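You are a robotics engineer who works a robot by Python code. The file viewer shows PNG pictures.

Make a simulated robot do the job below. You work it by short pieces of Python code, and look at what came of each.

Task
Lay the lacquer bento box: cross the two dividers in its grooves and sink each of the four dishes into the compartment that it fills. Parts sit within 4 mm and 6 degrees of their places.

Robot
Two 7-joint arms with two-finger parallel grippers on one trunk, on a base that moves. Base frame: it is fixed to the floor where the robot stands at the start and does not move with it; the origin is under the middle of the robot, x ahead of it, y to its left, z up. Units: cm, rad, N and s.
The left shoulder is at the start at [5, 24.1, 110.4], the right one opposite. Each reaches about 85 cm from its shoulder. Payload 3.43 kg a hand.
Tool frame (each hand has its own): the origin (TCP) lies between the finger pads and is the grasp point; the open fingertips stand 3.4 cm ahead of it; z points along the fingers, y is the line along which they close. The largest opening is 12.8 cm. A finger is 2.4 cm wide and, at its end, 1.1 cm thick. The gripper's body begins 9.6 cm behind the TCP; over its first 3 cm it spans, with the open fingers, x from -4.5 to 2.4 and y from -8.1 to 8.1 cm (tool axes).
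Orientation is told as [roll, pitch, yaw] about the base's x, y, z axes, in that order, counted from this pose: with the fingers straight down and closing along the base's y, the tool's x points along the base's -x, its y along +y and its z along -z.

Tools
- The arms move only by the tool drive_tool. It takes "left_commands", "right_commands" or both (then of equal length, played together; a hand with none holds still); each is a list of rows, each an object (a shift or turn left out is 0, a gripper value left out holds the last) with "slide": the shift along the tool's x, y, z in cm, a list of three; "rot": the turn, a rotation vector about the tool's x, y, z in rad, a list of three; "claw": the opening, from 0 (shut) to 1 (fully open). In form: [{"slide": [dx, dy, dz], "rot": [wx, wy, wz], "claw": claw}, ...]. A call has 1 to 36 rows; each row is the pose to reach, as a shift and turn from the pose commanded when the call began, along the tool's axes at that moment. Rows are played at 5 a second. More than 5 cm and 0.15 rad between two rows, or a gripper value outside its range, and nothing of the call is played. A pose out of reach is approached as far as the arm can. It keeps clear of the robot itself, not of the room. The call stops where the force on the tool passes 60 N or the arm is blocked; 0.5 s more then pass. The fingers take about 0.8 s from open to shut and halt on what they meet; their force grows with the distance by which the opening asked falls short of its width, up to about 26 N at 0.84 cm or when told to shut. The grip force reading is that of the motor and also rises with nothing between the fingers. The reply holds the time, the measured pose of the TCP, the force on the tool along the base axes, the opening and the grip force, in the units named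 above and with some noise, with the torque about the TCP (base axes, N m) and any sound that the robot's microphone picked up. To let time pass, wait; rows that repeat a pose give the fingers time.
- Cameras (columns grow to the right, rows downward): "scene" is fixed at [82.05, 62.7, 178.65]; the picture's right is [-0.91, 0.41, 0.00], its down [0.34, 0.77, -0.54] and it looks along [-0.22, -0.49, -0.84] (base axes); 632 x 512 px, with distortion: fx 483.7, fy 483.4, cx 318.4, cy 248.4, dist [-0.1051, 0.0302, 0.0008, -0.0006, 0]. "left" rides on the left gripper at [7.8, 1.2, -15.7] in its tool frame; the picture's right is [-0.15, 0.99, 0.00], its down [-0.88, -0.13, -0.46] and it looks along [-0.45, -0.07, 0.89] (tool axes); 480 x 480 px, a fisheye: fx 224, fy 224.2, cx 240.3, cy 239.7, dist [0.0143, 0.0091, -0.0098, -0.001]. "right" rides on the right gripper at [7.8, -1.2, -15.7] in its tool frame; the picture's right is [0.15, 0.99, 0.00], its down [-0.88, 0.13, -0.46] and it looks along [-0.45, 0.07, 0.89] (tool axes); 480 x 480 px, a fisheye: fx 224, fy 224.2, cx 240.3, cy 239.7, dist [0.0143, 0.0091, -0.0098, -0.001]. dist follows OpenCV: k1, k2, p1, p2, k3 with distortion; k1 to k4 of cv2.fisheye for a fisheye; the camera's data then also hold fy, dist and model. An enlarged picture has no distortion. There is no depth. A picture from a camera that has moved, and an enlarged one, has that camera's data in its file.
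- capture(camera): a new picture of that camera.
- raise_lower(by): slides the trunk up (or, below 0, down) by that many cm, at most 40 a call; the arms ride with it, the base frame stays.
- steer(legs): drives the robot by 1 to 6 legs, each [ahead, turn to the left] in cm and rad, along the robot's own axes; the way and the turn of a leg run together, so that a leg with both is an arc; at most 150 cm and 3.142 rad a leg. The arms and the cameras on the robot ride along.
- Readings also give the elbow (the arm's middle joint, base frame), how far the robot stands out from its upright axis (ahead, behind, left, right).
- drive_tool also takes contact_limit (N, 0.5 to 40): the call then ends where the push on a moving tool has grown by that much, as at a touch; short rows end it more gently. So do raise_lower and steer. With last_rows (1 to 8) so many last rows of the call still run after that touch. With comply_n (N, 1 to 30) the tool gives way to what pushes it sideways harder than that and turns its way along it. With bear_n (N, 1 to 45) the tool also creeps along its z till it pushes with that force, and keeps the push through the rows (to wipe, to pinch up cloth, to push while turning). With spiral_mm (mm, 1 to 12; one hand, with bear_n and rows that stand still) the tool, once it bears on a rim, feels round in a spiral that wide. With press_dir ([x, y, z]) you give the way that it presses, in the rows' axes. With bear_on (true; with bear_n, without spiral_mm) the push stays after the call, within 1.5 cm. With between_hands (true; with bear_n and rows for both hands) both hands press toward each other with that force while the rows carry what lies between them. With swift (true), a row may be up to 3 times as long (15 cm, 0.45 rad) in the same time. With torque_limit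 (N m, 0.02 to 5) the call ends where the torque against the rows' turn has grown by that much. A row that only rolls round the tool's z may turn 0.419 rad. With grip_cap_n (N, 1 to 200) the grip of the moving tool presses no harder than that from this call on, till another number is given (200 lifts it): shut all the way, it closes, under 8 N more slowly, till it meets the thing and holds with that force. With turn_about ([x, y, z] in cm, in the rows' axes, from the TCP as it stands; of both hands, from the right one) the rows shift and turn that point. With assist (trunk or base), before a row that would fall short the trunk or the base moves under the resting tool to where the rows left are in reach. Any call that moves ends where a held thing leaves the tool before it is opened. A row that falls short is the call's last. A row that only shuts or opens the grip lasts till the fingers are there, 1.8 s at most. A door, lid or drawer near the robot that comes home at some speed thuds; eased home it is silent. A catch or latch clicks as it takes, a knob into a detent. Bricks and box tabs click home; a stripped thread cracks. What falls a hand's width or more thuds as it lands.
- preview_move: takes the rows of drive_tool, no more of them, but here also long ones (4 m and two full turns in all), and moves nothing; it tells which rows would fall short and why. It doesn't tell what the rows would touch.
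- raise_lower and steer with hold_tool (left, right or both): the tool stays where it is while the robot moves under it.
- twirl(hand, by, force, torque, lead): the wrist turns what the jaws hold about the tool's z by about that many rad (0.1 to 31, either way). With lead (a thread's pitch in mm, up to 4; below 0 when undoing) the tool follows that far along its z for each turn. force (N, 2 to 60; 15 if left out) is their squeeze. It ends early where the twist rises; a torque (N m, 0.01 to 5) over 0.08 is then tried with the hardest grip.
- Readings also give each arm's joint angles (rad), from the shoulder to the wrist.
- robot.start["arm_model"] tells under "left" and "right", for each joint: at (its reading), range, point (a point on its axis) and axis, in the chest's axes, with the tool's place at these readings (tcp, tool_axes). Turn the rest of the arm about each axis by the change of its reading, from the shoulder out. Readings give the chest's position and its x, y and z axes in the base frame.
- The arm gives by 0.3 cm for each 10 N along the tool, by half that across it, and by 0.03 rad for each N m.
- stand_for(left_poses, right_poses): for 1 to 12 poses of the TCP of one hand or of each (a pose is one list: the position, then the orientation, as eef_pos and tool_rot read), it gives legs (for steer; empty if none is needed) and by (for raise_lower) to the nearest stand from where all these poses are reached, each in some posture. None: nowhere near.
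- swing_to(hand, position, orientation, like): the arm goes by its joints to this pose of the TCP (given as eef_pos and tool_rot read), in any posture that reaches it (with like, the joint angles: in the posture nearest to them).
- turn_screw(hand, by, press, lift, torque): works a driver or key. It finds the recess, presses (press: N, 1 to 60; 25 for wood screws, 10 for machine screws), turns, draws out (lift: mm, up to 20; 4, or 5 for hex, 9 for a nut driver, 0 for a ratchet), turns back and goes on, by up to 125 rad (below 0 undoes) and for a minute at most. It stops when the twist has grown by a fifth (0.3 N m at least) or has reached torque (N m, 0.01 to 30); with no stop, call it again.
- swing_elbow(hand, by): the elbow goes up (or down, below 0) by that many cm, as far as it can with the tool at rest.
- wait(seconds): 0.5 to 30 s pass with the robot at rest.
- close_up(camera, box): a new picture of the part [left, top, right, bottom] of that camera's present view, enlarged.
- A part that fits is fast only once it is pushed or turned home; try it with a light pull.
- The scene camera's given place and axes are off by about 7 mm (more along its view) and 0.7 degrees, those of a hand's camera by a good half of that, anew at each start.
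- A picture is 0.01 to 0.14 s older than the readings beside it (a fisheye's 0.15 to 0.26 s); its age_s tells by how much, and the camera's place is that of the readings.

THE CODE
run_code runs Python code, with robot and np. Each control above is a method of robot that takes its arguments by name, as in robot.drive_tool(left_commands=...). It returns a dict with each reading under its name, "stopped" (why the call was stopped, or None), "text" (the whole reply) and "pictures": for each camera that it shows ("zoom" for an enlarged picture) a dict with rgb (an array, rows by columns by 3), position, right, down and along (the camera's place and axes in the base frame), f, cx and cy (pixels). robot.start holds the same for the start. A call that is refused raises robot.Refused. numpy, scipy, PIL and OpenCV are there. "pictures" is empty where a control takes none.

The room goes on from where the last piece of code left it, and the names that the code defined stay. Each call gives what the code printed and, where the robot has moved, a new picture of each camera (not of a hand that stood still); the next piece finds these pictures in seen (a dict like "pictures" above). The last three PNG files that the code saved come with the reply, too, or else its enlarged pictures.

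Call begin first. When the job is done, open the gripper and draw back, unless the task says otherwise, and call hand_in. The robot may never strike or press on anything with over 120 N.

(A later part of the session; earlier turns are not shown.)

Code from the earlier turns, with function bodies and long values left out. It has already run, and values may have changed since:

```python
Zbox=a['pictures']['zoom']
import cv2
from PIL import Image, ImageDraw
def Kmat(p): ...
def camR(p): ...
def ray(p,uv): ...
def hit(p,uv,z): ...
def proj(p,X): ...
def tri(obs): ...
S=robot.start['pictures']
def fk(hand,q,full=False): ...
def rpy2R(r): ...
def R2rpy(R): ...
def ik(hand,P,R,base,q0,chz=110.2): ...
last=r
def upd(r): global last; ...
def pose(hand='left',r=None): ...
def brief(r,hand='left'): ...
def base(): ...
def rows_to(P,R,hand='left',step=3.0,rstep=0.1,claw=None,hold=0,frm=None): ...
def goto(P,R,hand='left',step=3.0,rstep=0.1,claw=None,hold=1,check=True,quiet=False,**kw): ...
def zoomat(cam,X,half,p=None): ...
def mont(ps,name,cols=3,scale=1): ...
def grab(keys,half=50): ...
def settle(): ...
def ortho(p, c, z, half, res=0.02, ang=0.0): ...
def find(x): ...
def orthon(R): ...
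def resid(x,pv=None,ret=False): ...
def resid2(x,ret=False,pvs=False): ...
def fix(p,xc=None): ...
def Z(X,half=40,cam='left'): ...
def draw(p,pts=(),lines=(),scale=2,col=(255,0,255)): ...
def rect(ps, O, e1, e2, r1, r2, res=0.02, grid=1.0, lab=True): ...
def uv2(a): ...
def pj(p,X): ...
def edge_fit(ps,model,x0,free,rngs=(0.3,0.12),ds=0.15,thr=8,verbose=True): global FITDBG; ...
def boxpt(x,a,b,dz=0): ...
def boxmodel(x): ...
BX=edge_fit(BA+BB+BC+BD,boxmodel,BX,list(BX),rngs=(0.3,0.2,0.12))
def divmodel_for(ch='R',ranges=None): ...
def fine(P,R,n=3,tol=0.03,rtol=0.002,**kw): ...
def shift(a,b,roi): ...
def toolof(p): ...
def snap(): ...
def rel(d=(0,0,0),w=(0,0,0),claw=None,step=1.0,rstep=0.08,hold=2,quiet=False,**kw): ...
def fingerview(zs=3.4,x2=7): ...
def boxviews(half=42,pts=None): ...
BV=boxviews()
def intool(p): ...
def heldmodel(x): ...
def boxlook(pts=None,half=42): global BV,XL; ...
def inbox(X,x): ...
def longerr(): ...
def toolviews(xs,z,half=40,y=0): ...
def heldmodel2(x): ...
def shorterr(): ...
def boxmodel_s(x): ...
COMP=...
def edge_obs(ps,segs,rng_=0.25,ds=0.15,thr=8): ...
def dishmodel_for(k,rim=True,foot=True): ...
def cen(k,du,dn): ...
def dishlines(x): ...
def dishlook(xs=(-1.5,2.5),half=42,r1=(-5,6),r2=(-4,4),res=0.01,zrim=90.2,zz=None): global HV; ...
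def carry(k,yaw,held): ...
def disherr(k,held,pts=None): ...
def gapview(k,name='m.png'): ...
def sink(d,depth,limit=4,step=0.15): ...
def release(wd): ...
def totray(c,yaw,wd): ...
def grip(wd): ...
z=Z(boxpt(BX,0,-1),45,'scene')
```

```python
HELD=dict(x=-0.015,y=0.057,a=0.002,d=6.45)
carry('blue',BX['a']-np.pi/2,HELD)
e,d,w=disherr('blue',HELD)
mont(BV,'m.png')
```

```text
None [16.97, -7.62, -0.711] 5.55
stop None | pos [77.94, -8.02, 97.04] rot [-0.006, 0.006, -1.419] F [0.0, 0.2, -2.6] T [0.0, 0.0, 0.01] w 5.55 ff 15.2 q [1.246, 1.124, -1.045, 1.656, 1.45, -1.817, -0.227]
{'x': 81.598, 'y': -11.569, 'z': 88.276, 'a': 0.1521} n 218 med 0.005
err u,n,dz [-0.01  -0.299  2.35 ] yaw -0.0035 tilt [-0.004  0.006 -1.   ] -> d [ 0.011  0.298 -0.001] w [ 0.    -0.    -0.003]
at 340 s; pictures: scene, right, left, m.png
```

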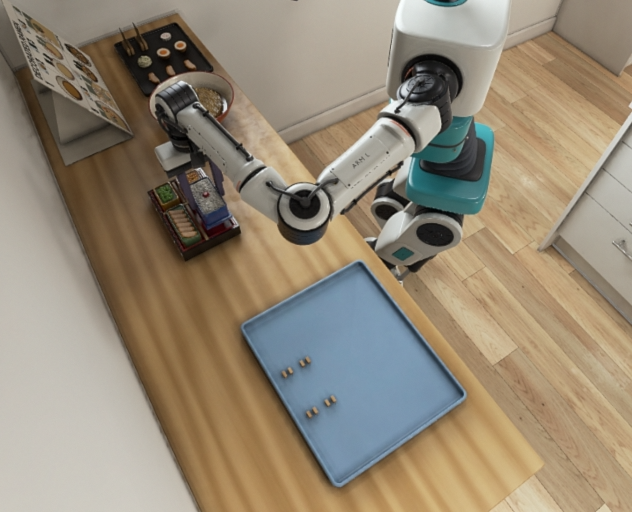

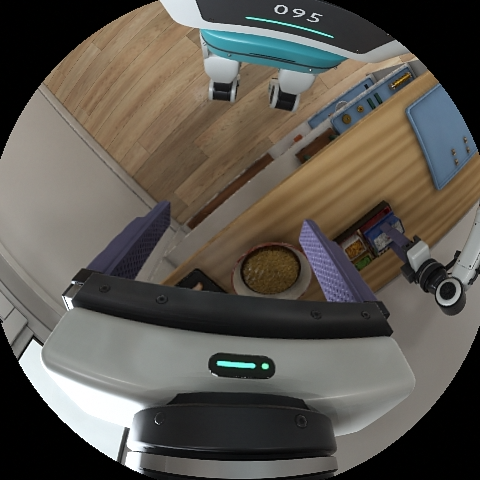

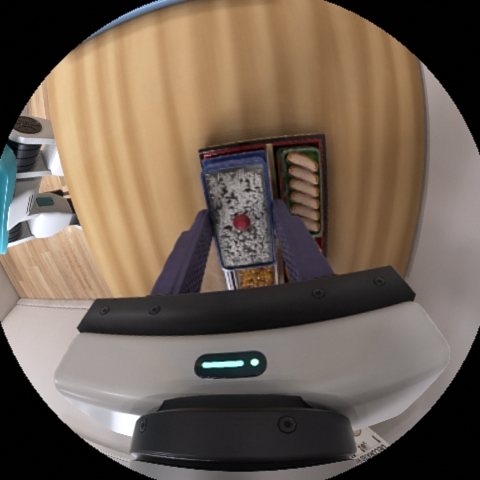

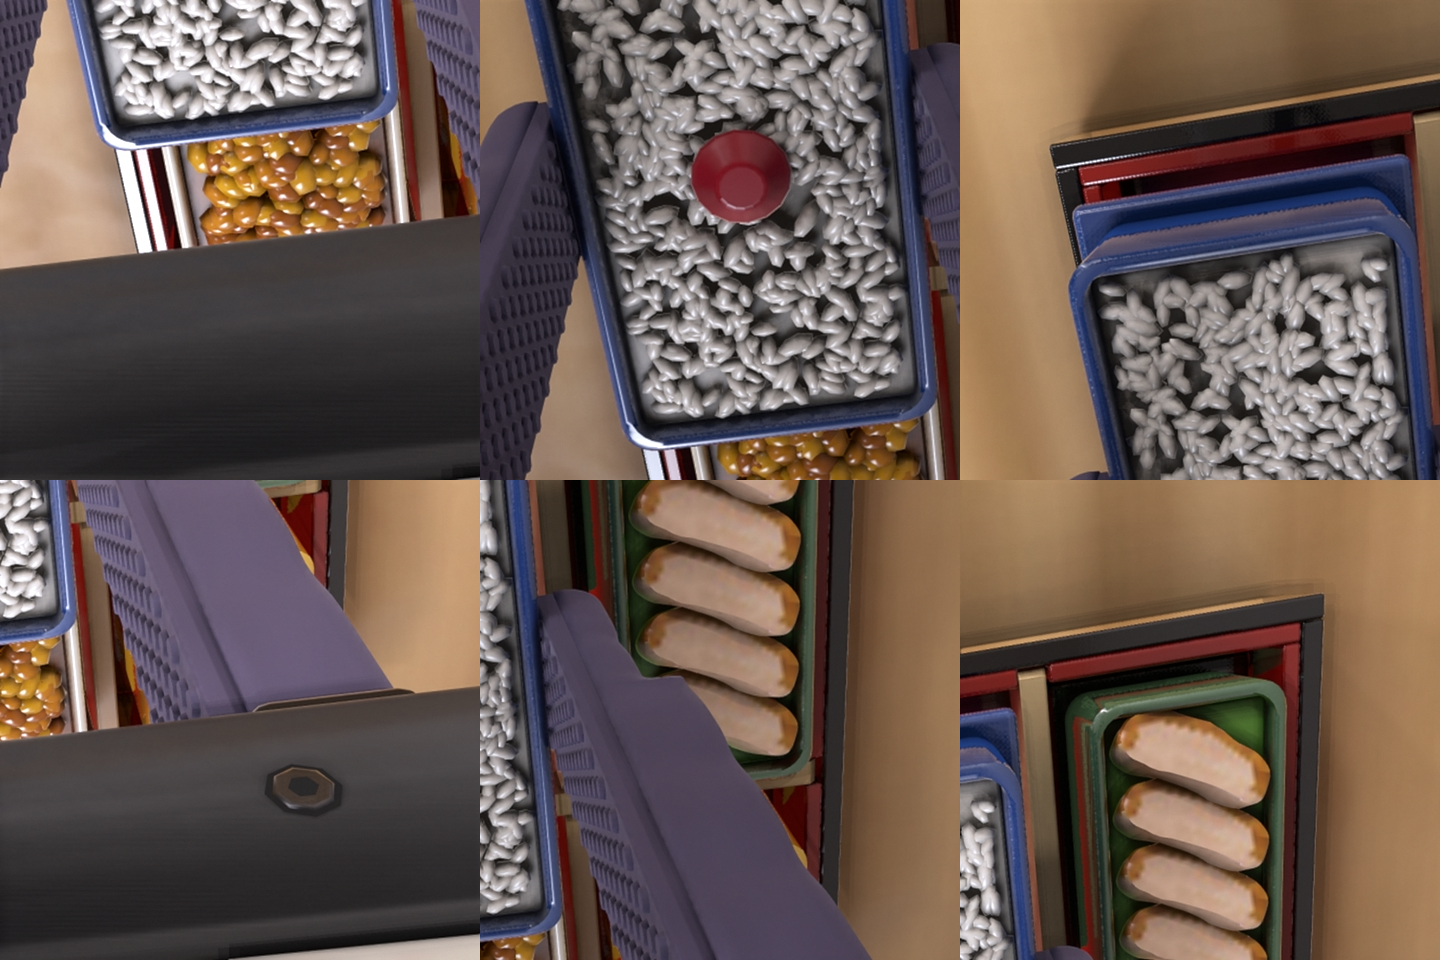

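```python
rel(d+[0,0,0.2],w,step=0.5,contact_limit=4,hold=1)
rel([0,0,e[2]-0.65],step=0.5,contact_limit=4); settle()
e,d,w=disherr('blue',HELD); gapview('blue')
```

```text
stop None | pos [78.15, -7.97, 96.82] rot [-0.004, 0.007, -1.412] F [-0.4, -0.2, -2.7] T [-0.02, 0.0, -0.04] w 5.55 ff 15.2 q [1.243, 1.124, -1.047, 1.644, 1.445, -1.812, -0.229]
stop None | pos [78.23, -8.0, 95.17] rot [-0.004, 0.007, -1.412] F [0.9, -0.6, -2.6] T [-0.01, -0.02, -0.01] w 5.55 ff 15.5 q [1.208, 1.126, -1.056, 1.644, 1.429, -1.772, -0.234]
{'x': 81.449, 'y': -11.673, 'z': 88.188, 'a': 0.1511} n 210 med 0.003
err u,n,dz [0.009 0.09  0.422] yaw 0.0059 tilt [-0.002  0.005 -1.   ] -> d [-0.009 -0.09   0.   ] w [-0.     0.     0.006]
at 343 s; pictures: scene, left, m.png
```

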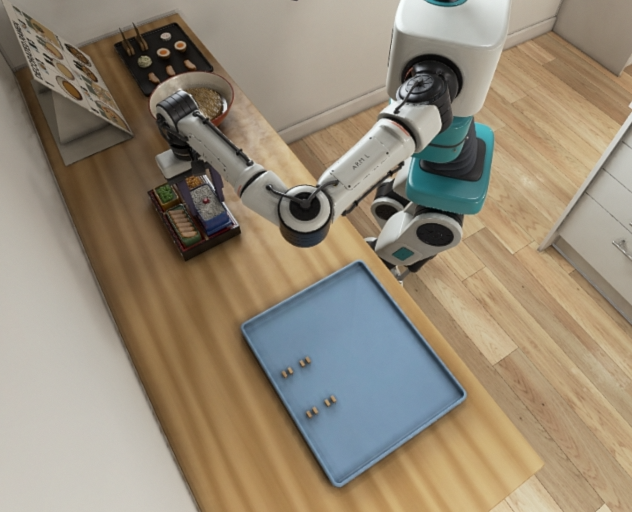

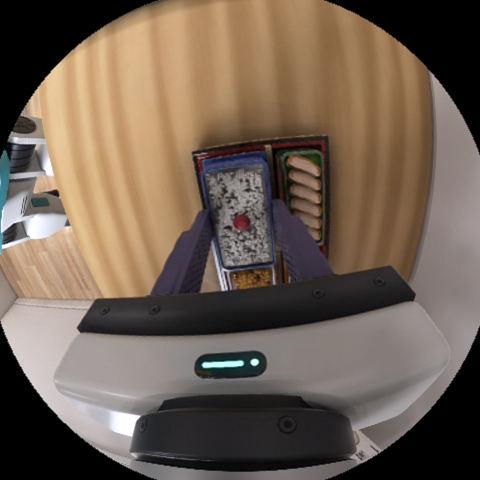

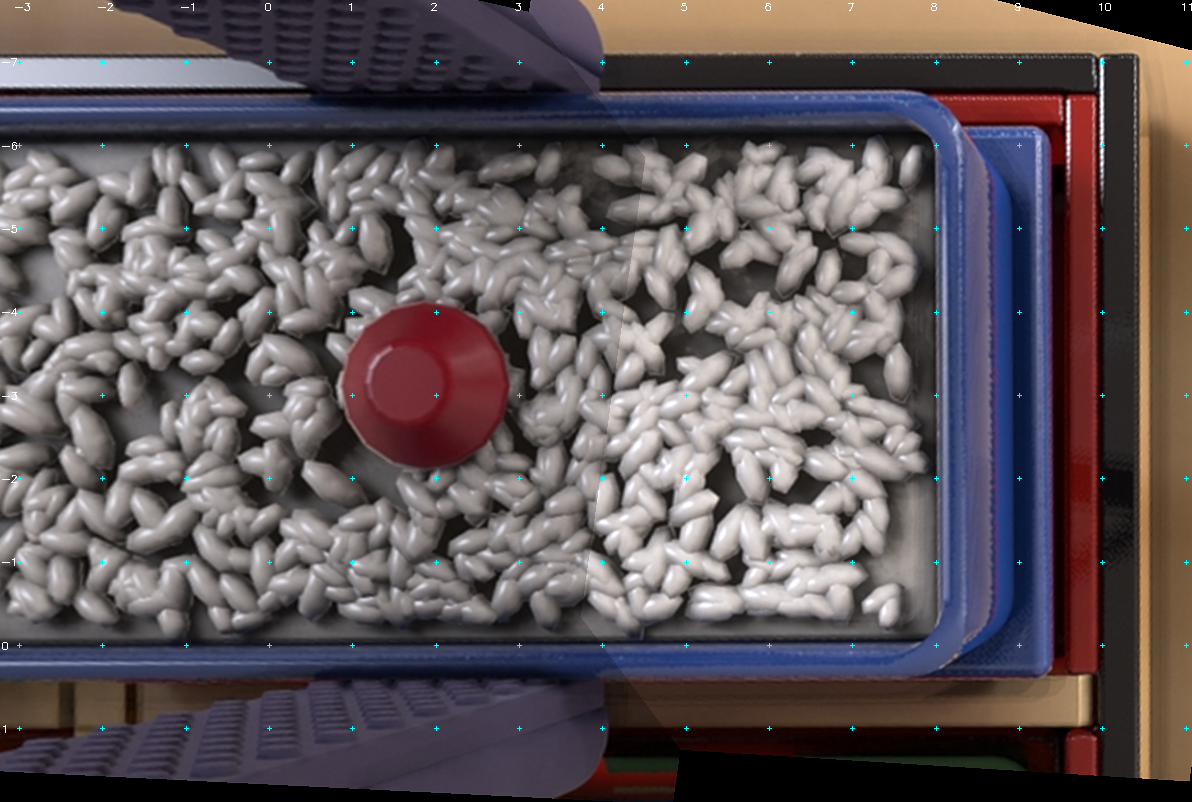

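```python
rel([0,-0.075,0.12],[0,0,0.004],contact_limit=4); settle()
e,d,w=disherr('blue',HELD)
if np.abs(e[:2]).max()<0.1 and abs(w[2])<0.008:
    sink(d[:2]*0.6,1.3)
    e,d,w=disherr('blue',HELD)
gapview('blue')
```

```text
stop None | pos [78.22, -7.8, 95.01] rot [-0.004, 0.007, -1.412] F [0.5, -0.1, -3.4] T [0.0, 0.02, 0.02] w 5.55 ff 15.5 q [1.204, 1.129, -1.056, 1.649, 1.431, -1.768, -0.232]
{'x': 81.483, 'y': -11.673, 'z': 88.295, 'a': 0.1513} n 208 med 0.004
err u,n,dz [0.069 0.04  0.318] yaw 0.0048 tilt [-0.004  0.005 -1.   ] -> d [-0.069 -0.041 -0.   ] w [-0.     0.     0.005]
stop None | pos [78.22, -8.01, 93.74] rot [-0.002, 0.007, -1.414] F [-0.4, 0.2, -2.7] T [0.03, -0.01, 0.02] w 5.55 ff 15.8 q [1.178, 1.129, -1.063, 1.653, 1.417, -1.738, -0.23]
[-0.02, -0.02, -2.86] [-0.02, -0.03, -0.02] [78.22, -8.01, 93.75]
{'x': 81.497, 'y': -11.655, 'z': 88.205, 'a': 0.1508} n 261 med 0.005
err u,n,dz [ 0.01  -0.067 -0.964] yaw 0.0055 tilt [-0.004  0.006 -1.   ] -> d [-0.01   0.067 -0.   ] w [-0.     0.     0.006]
at 348 s; pictures: scene, left, m.png
```

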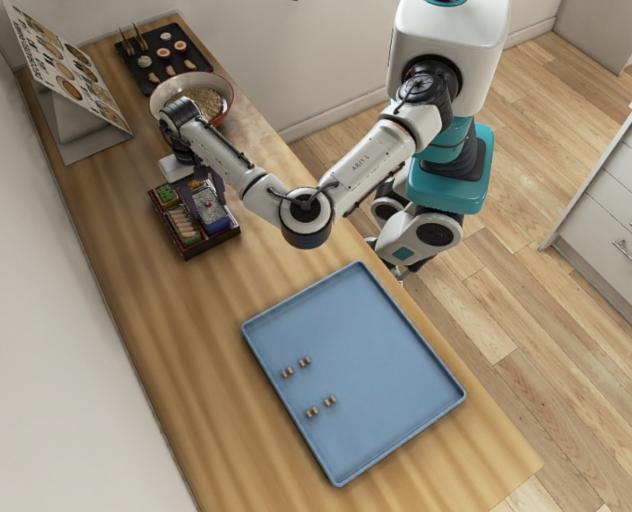

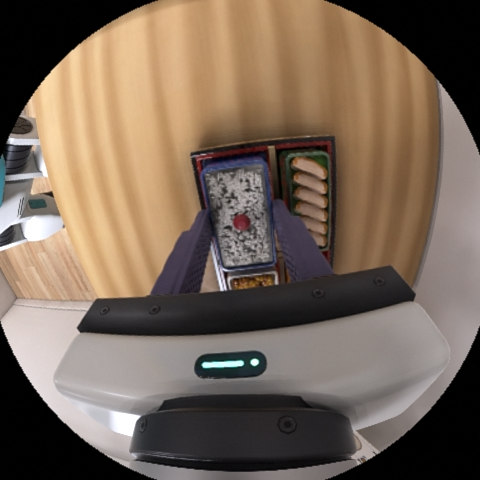

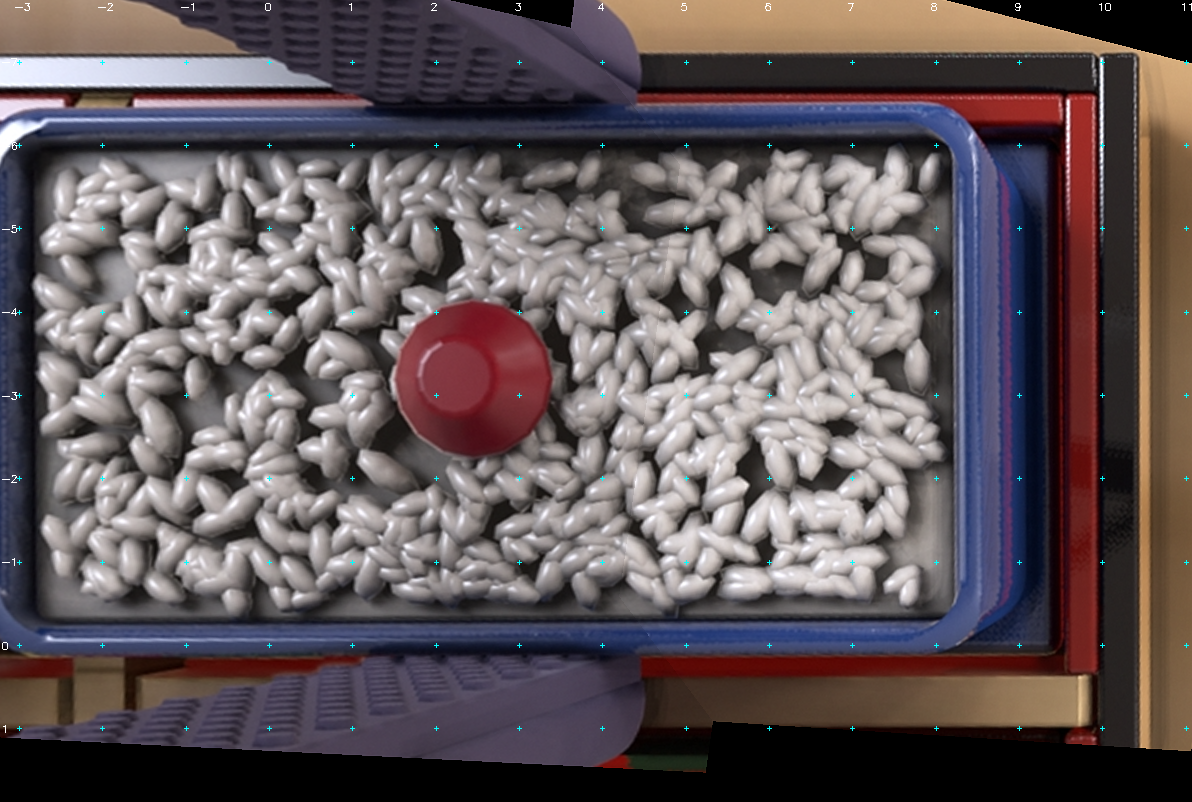

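```python
sink([0,0.03],2.0,step=0.12)
e,d,w=disherr('blue',HELD)
P,R=pose()
mont([Z(P+R@[1,3.5,3],30),Z(boxpt(BX,3,0,1),30,'scene')],'m.png',cols=2)
```

```text
stop stopped in row 16 (left hand): the force on the tool changed by as much as was asked; the commanded pose now lies on the row's line, as far along as the tool got | pos [78.09, -8.06, 92.22] rot [-0.004, 0.002, -1.413] F [-0.4, -0.6, -2.0] T [-0.03, 0.0, 0.0] w 5.55 ff 16.0 q [1.145, 1.133, -1.07, 1.653, 1.403, -1.696, -0.234]
[0.36, -0.04, -2.85] [-0.01, -0.03, -0.03] [78.04, -8.03, 92.23]
{'x': 81.507, 'y': -11.49, 'z': 88.328, 'a': 0.1523} n 249 med 0.008
err u,n,dz [-0.005 -0.074 -2.519] yaw 0.0038 tilt [-0.  0. -1.] -> d [ 0.005  0.074 -0.   ] w [-0.     0.     0.004]
at 352 s; pictures: scene, left, m.png
```

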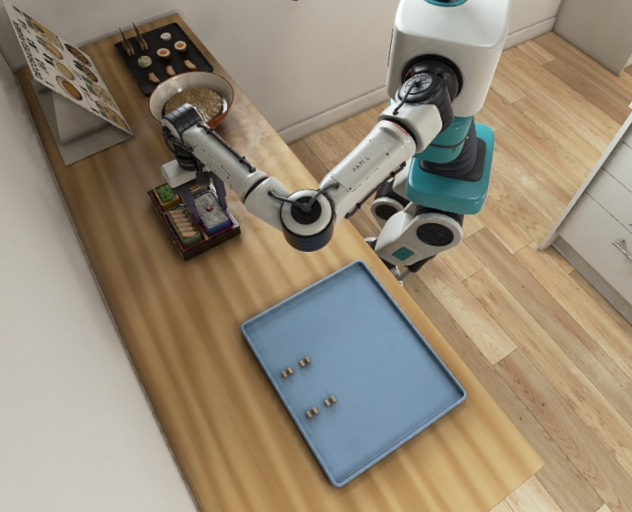

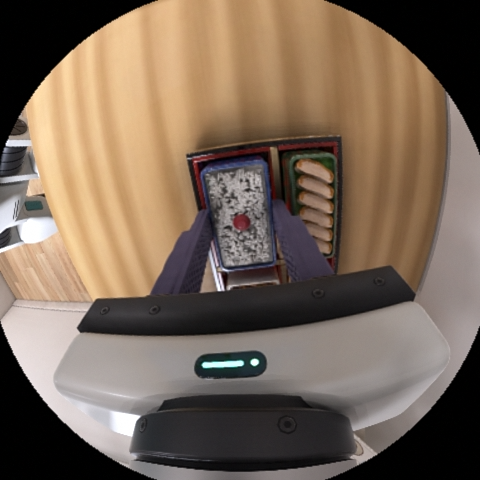

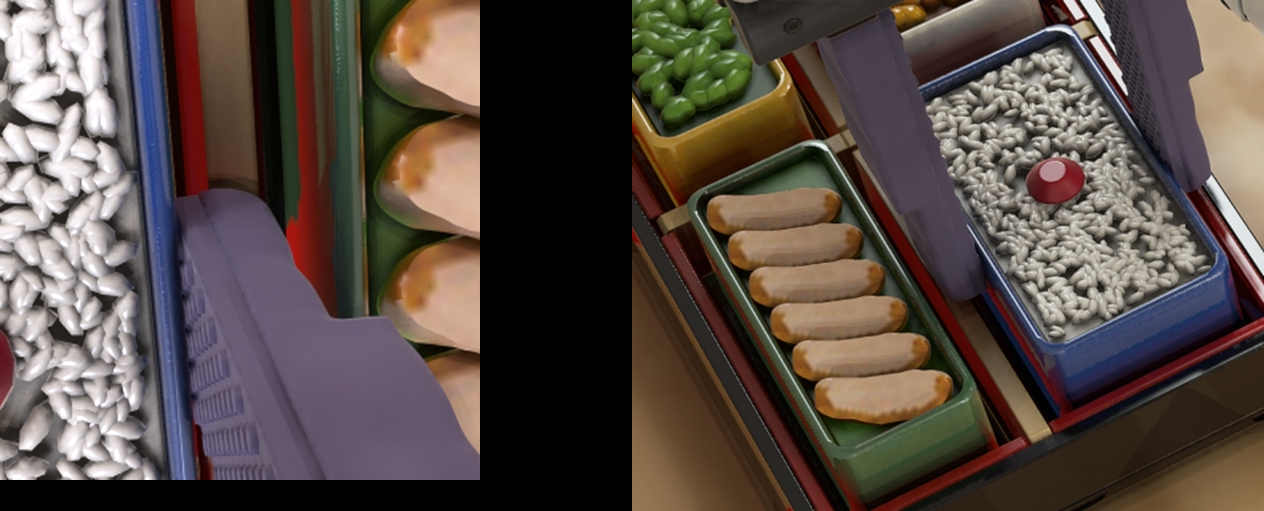

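```python
rel((0,0,0.12),hold=3)
release(6.1)
rel((-7,2.5,0),claw=1,step=1.5,hold=4,quiet=True); settle(); brief(last)
x,_=boxlook()
u,n=uv2(x['a']); FV1=BV; X1=x
Image.fromarray(rect(BV,boxpt(x,0,0),u,n,(-11.5,11.5),(-8,8),0.016)).save('m.png')
d=BV[0]['position']-boxpt(x,0,0); print(d@u,d@n,d[2])
```

```text
stop None | pos [78.04, -8.01, 92.2] rot [0.0, 0.0, -1.413] F [-1.2, 0.5, 2.6] T [-0.06, -0.07, -0.03] w 5.55 ff 16.0 q [1.141, 1.136, -1.068, 1.658, 1.403, -1.691, -0.234]
stop None | pos [78.04, -8.02, 92.22] rot [-0.002, 0.002, -1.413] F [0.4, 0.1, -0.6] T [0.01, 0.0, 0.0] w 6.14 ff 0.1 q [1.143, 1.134, -1.068, 1.656, 1.403, -1.695, -0.234]
stop None | pos [77.95, -8.05, 94.94] rot [-0.002, 0.0, -1.413] F [0.0, 0.1, -0.4] T [0.0, 0.02, 0.01] w 6.14 ff 0.0 q [1.19, 1.131, -1.042, 1.658, 1.426, -1.765, -0.229]
stop None | pos [81.48, -14.53, 101.15] rot [-0.003, 0.003, -1.414] F [0.1, 0.3, 0.3] T [0.01, 0.03, -0.06] w 12.8 ff 0.1 q [1.41, 0.867, -1.089, 1.33, 1.379, -1.894, -0.293]
{'x': 81.615, 'y': -11.527, 'z': 88.242, 'a': 0.1534} n 522 med 0.005
4.412494867360751 0.5164208206932036 28.954942244666782
at 361 s; pictures: scene, left, m.png
```

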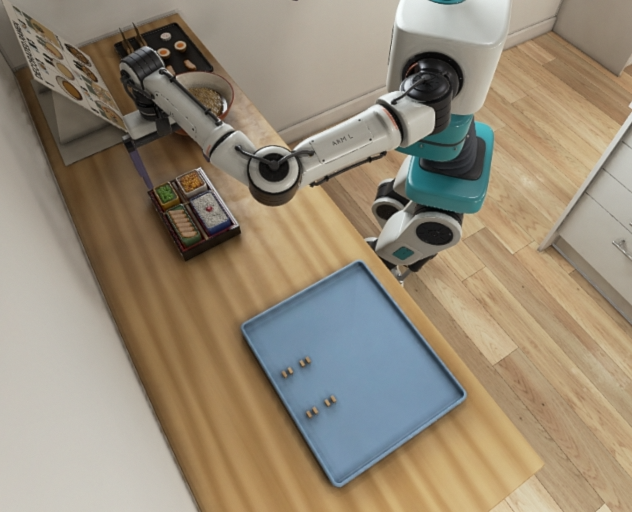

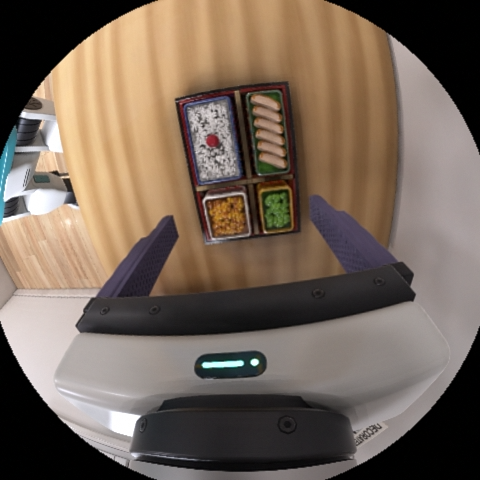

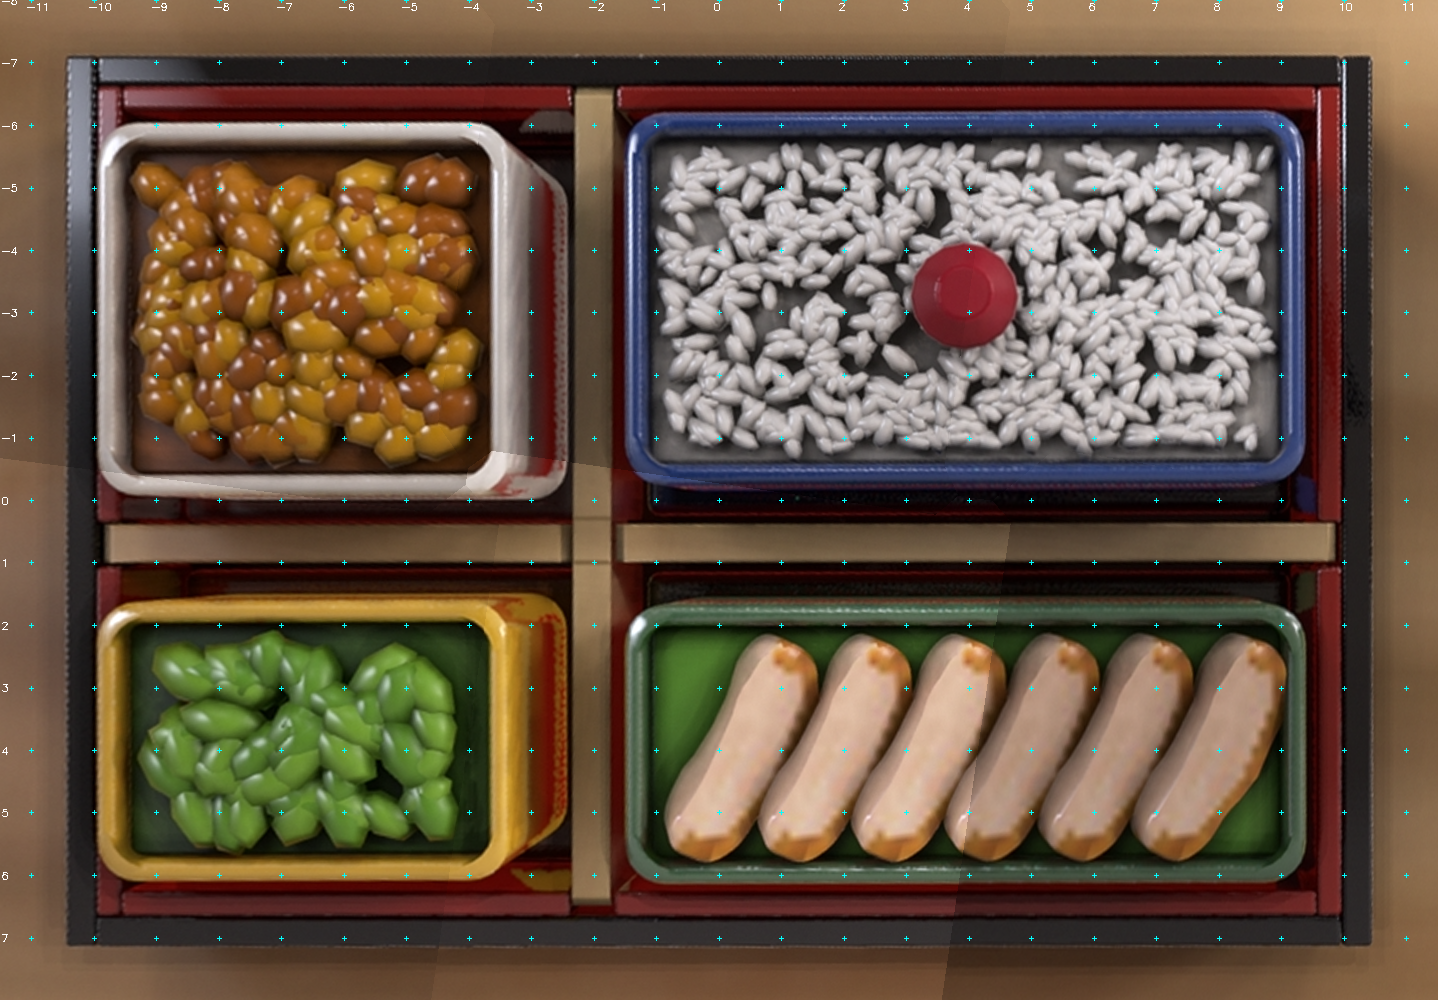

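```python
im=rect(FV1,boxpt(X1,0,0,1.8),u,n,(-11.5,11.5),(-8,8),0.016,grid=1)
f=lambda a,b:(int(round((a+11.5)/0.016)),int(round((b+8)/0.016)))
for k,((u0,u1),(n0,n1)) in COMP.items(): cv2.rectangle(im,f(u0+.54,n0+.54),f(u1-.54,n1-.54),(0,255,0),1)
Image.fromarray(im).save('m.png')
rel((0,0,-7),step=2,quiet=True,hold=0)
goto((62,8,110),-1.0,quiet=True); settle(); print(last['text'])
z=robot.close_up(camera='scene',box=[135,155,255,270])['pictures']['zoom']
mont([Zbox,z,S['scene'],robot.capture(camera='scene')['pictures']['scene']],'n.png',cols=2)
```

```text
PV: left hand would fall short: row 9, 10, 11, 12 (row 9: joint 6 at its end (1 is at the shoulder); short by 0.8 cm and 0.017 rad; another posture of the arm reaches the last pose; with assist the robot looks for a place from which the rows are in reach)
clock: 365.2
left_eef_pos: [66.02, 3.38, 109.54]
left_tool_rot: [0.005, 0.0, -1.088]
left_force: [0.2, -0.2, 0.3]
left_mean force: [-0.01, -0.06, -0.32]
left_ft_torque: [-0.03, 0.01, -0.04]
left_gripper_width: 12.8
left_finger_force: 0.1
left_joint angles: [1.749, 1.56, -1.22, 2.136, 1.869, -2.012, 0.267]
left_elbow: [58.33, 29.14, 119.89]
right_eef_pos: [43.2, -34.3, 125.14]
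right_tool_rot: [0.001, -0.001, -0.715]
right_force: [0.2, 0.8, -0.3]
right_mean force: [-0.28, 0.13, 0.07]
right_ft_torque: [0.03, 0.02, 0.01]
right_gripper_width: 12.79
right_finger_force: 0.0
right_joint angles: [2.138, 0.229, -1.311, 1.429, -1.03, 1.984, -1.747]
right_elbow: [20.92, -50.11, 135.57]
trunk travel left (down, up): [-36.0, 4.1]
robot x, y, heading: [16.97, -7.63, -0.711]
stands out: [41.5, 28.0, 61.2, 35.8]
chest position: [16.98, -7.78, 118.9]
chest axes: [[0.7558, -0.6548, 0.0], [0.6548, 0.7558, 0.0], [0.0, 0.0, 1.0]]
at 365 s; pictures: scene, left, m.png, n.png
```

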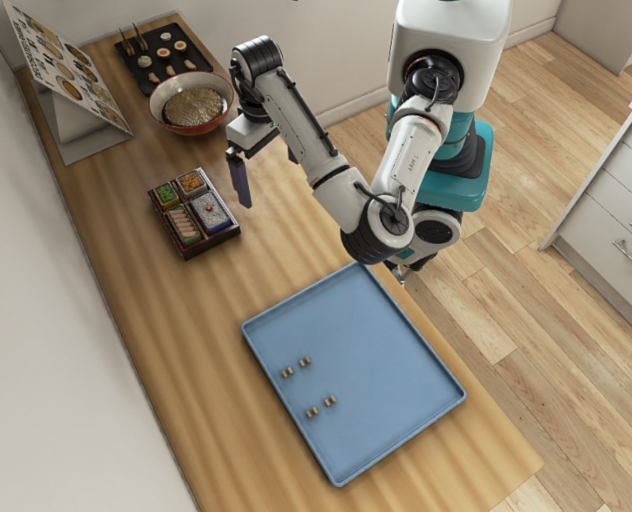

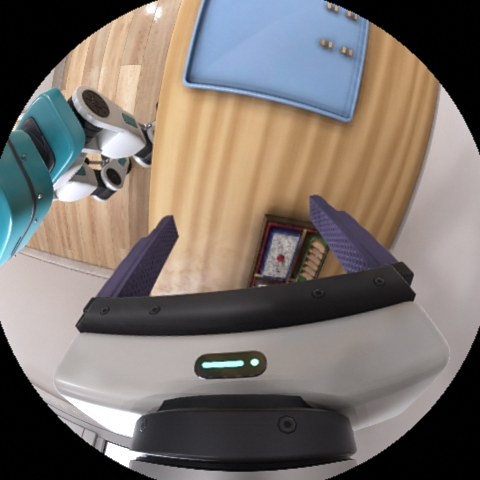

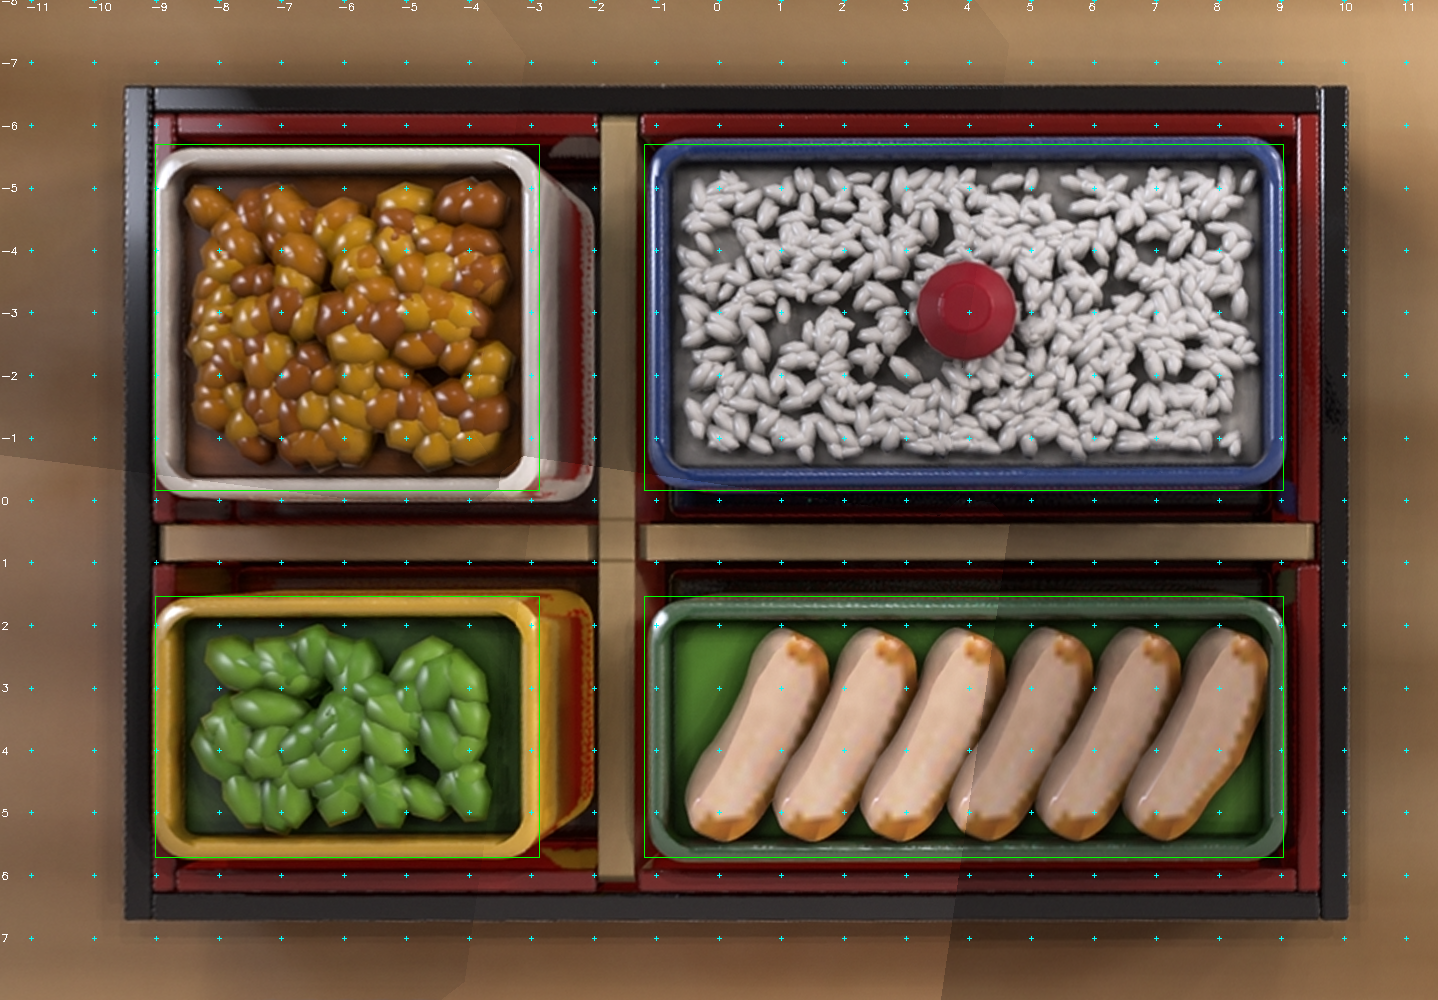

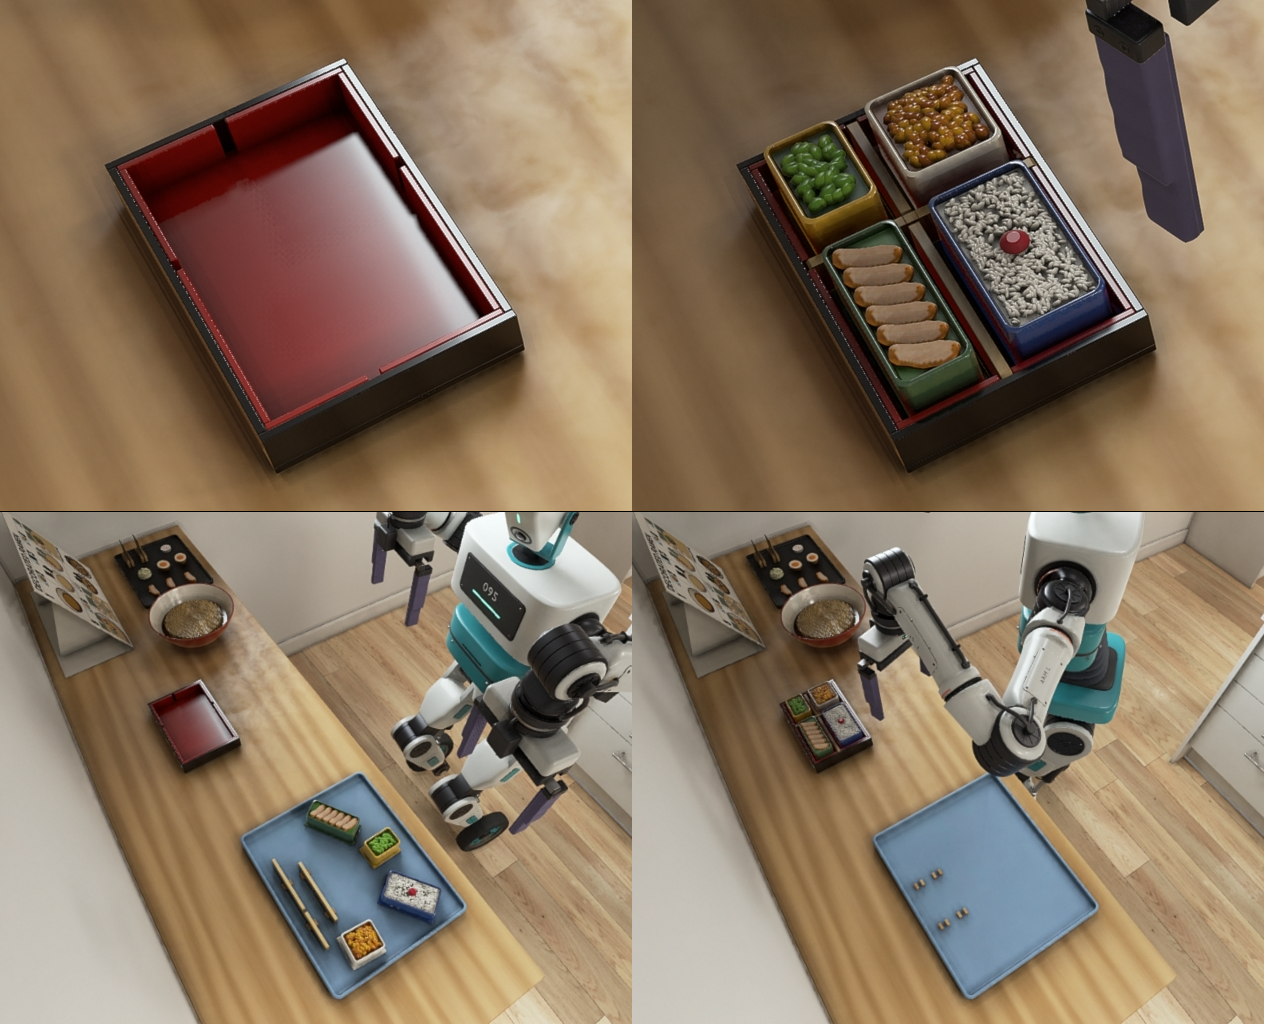

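Request:
hand_in()

```text
Handed in.
```

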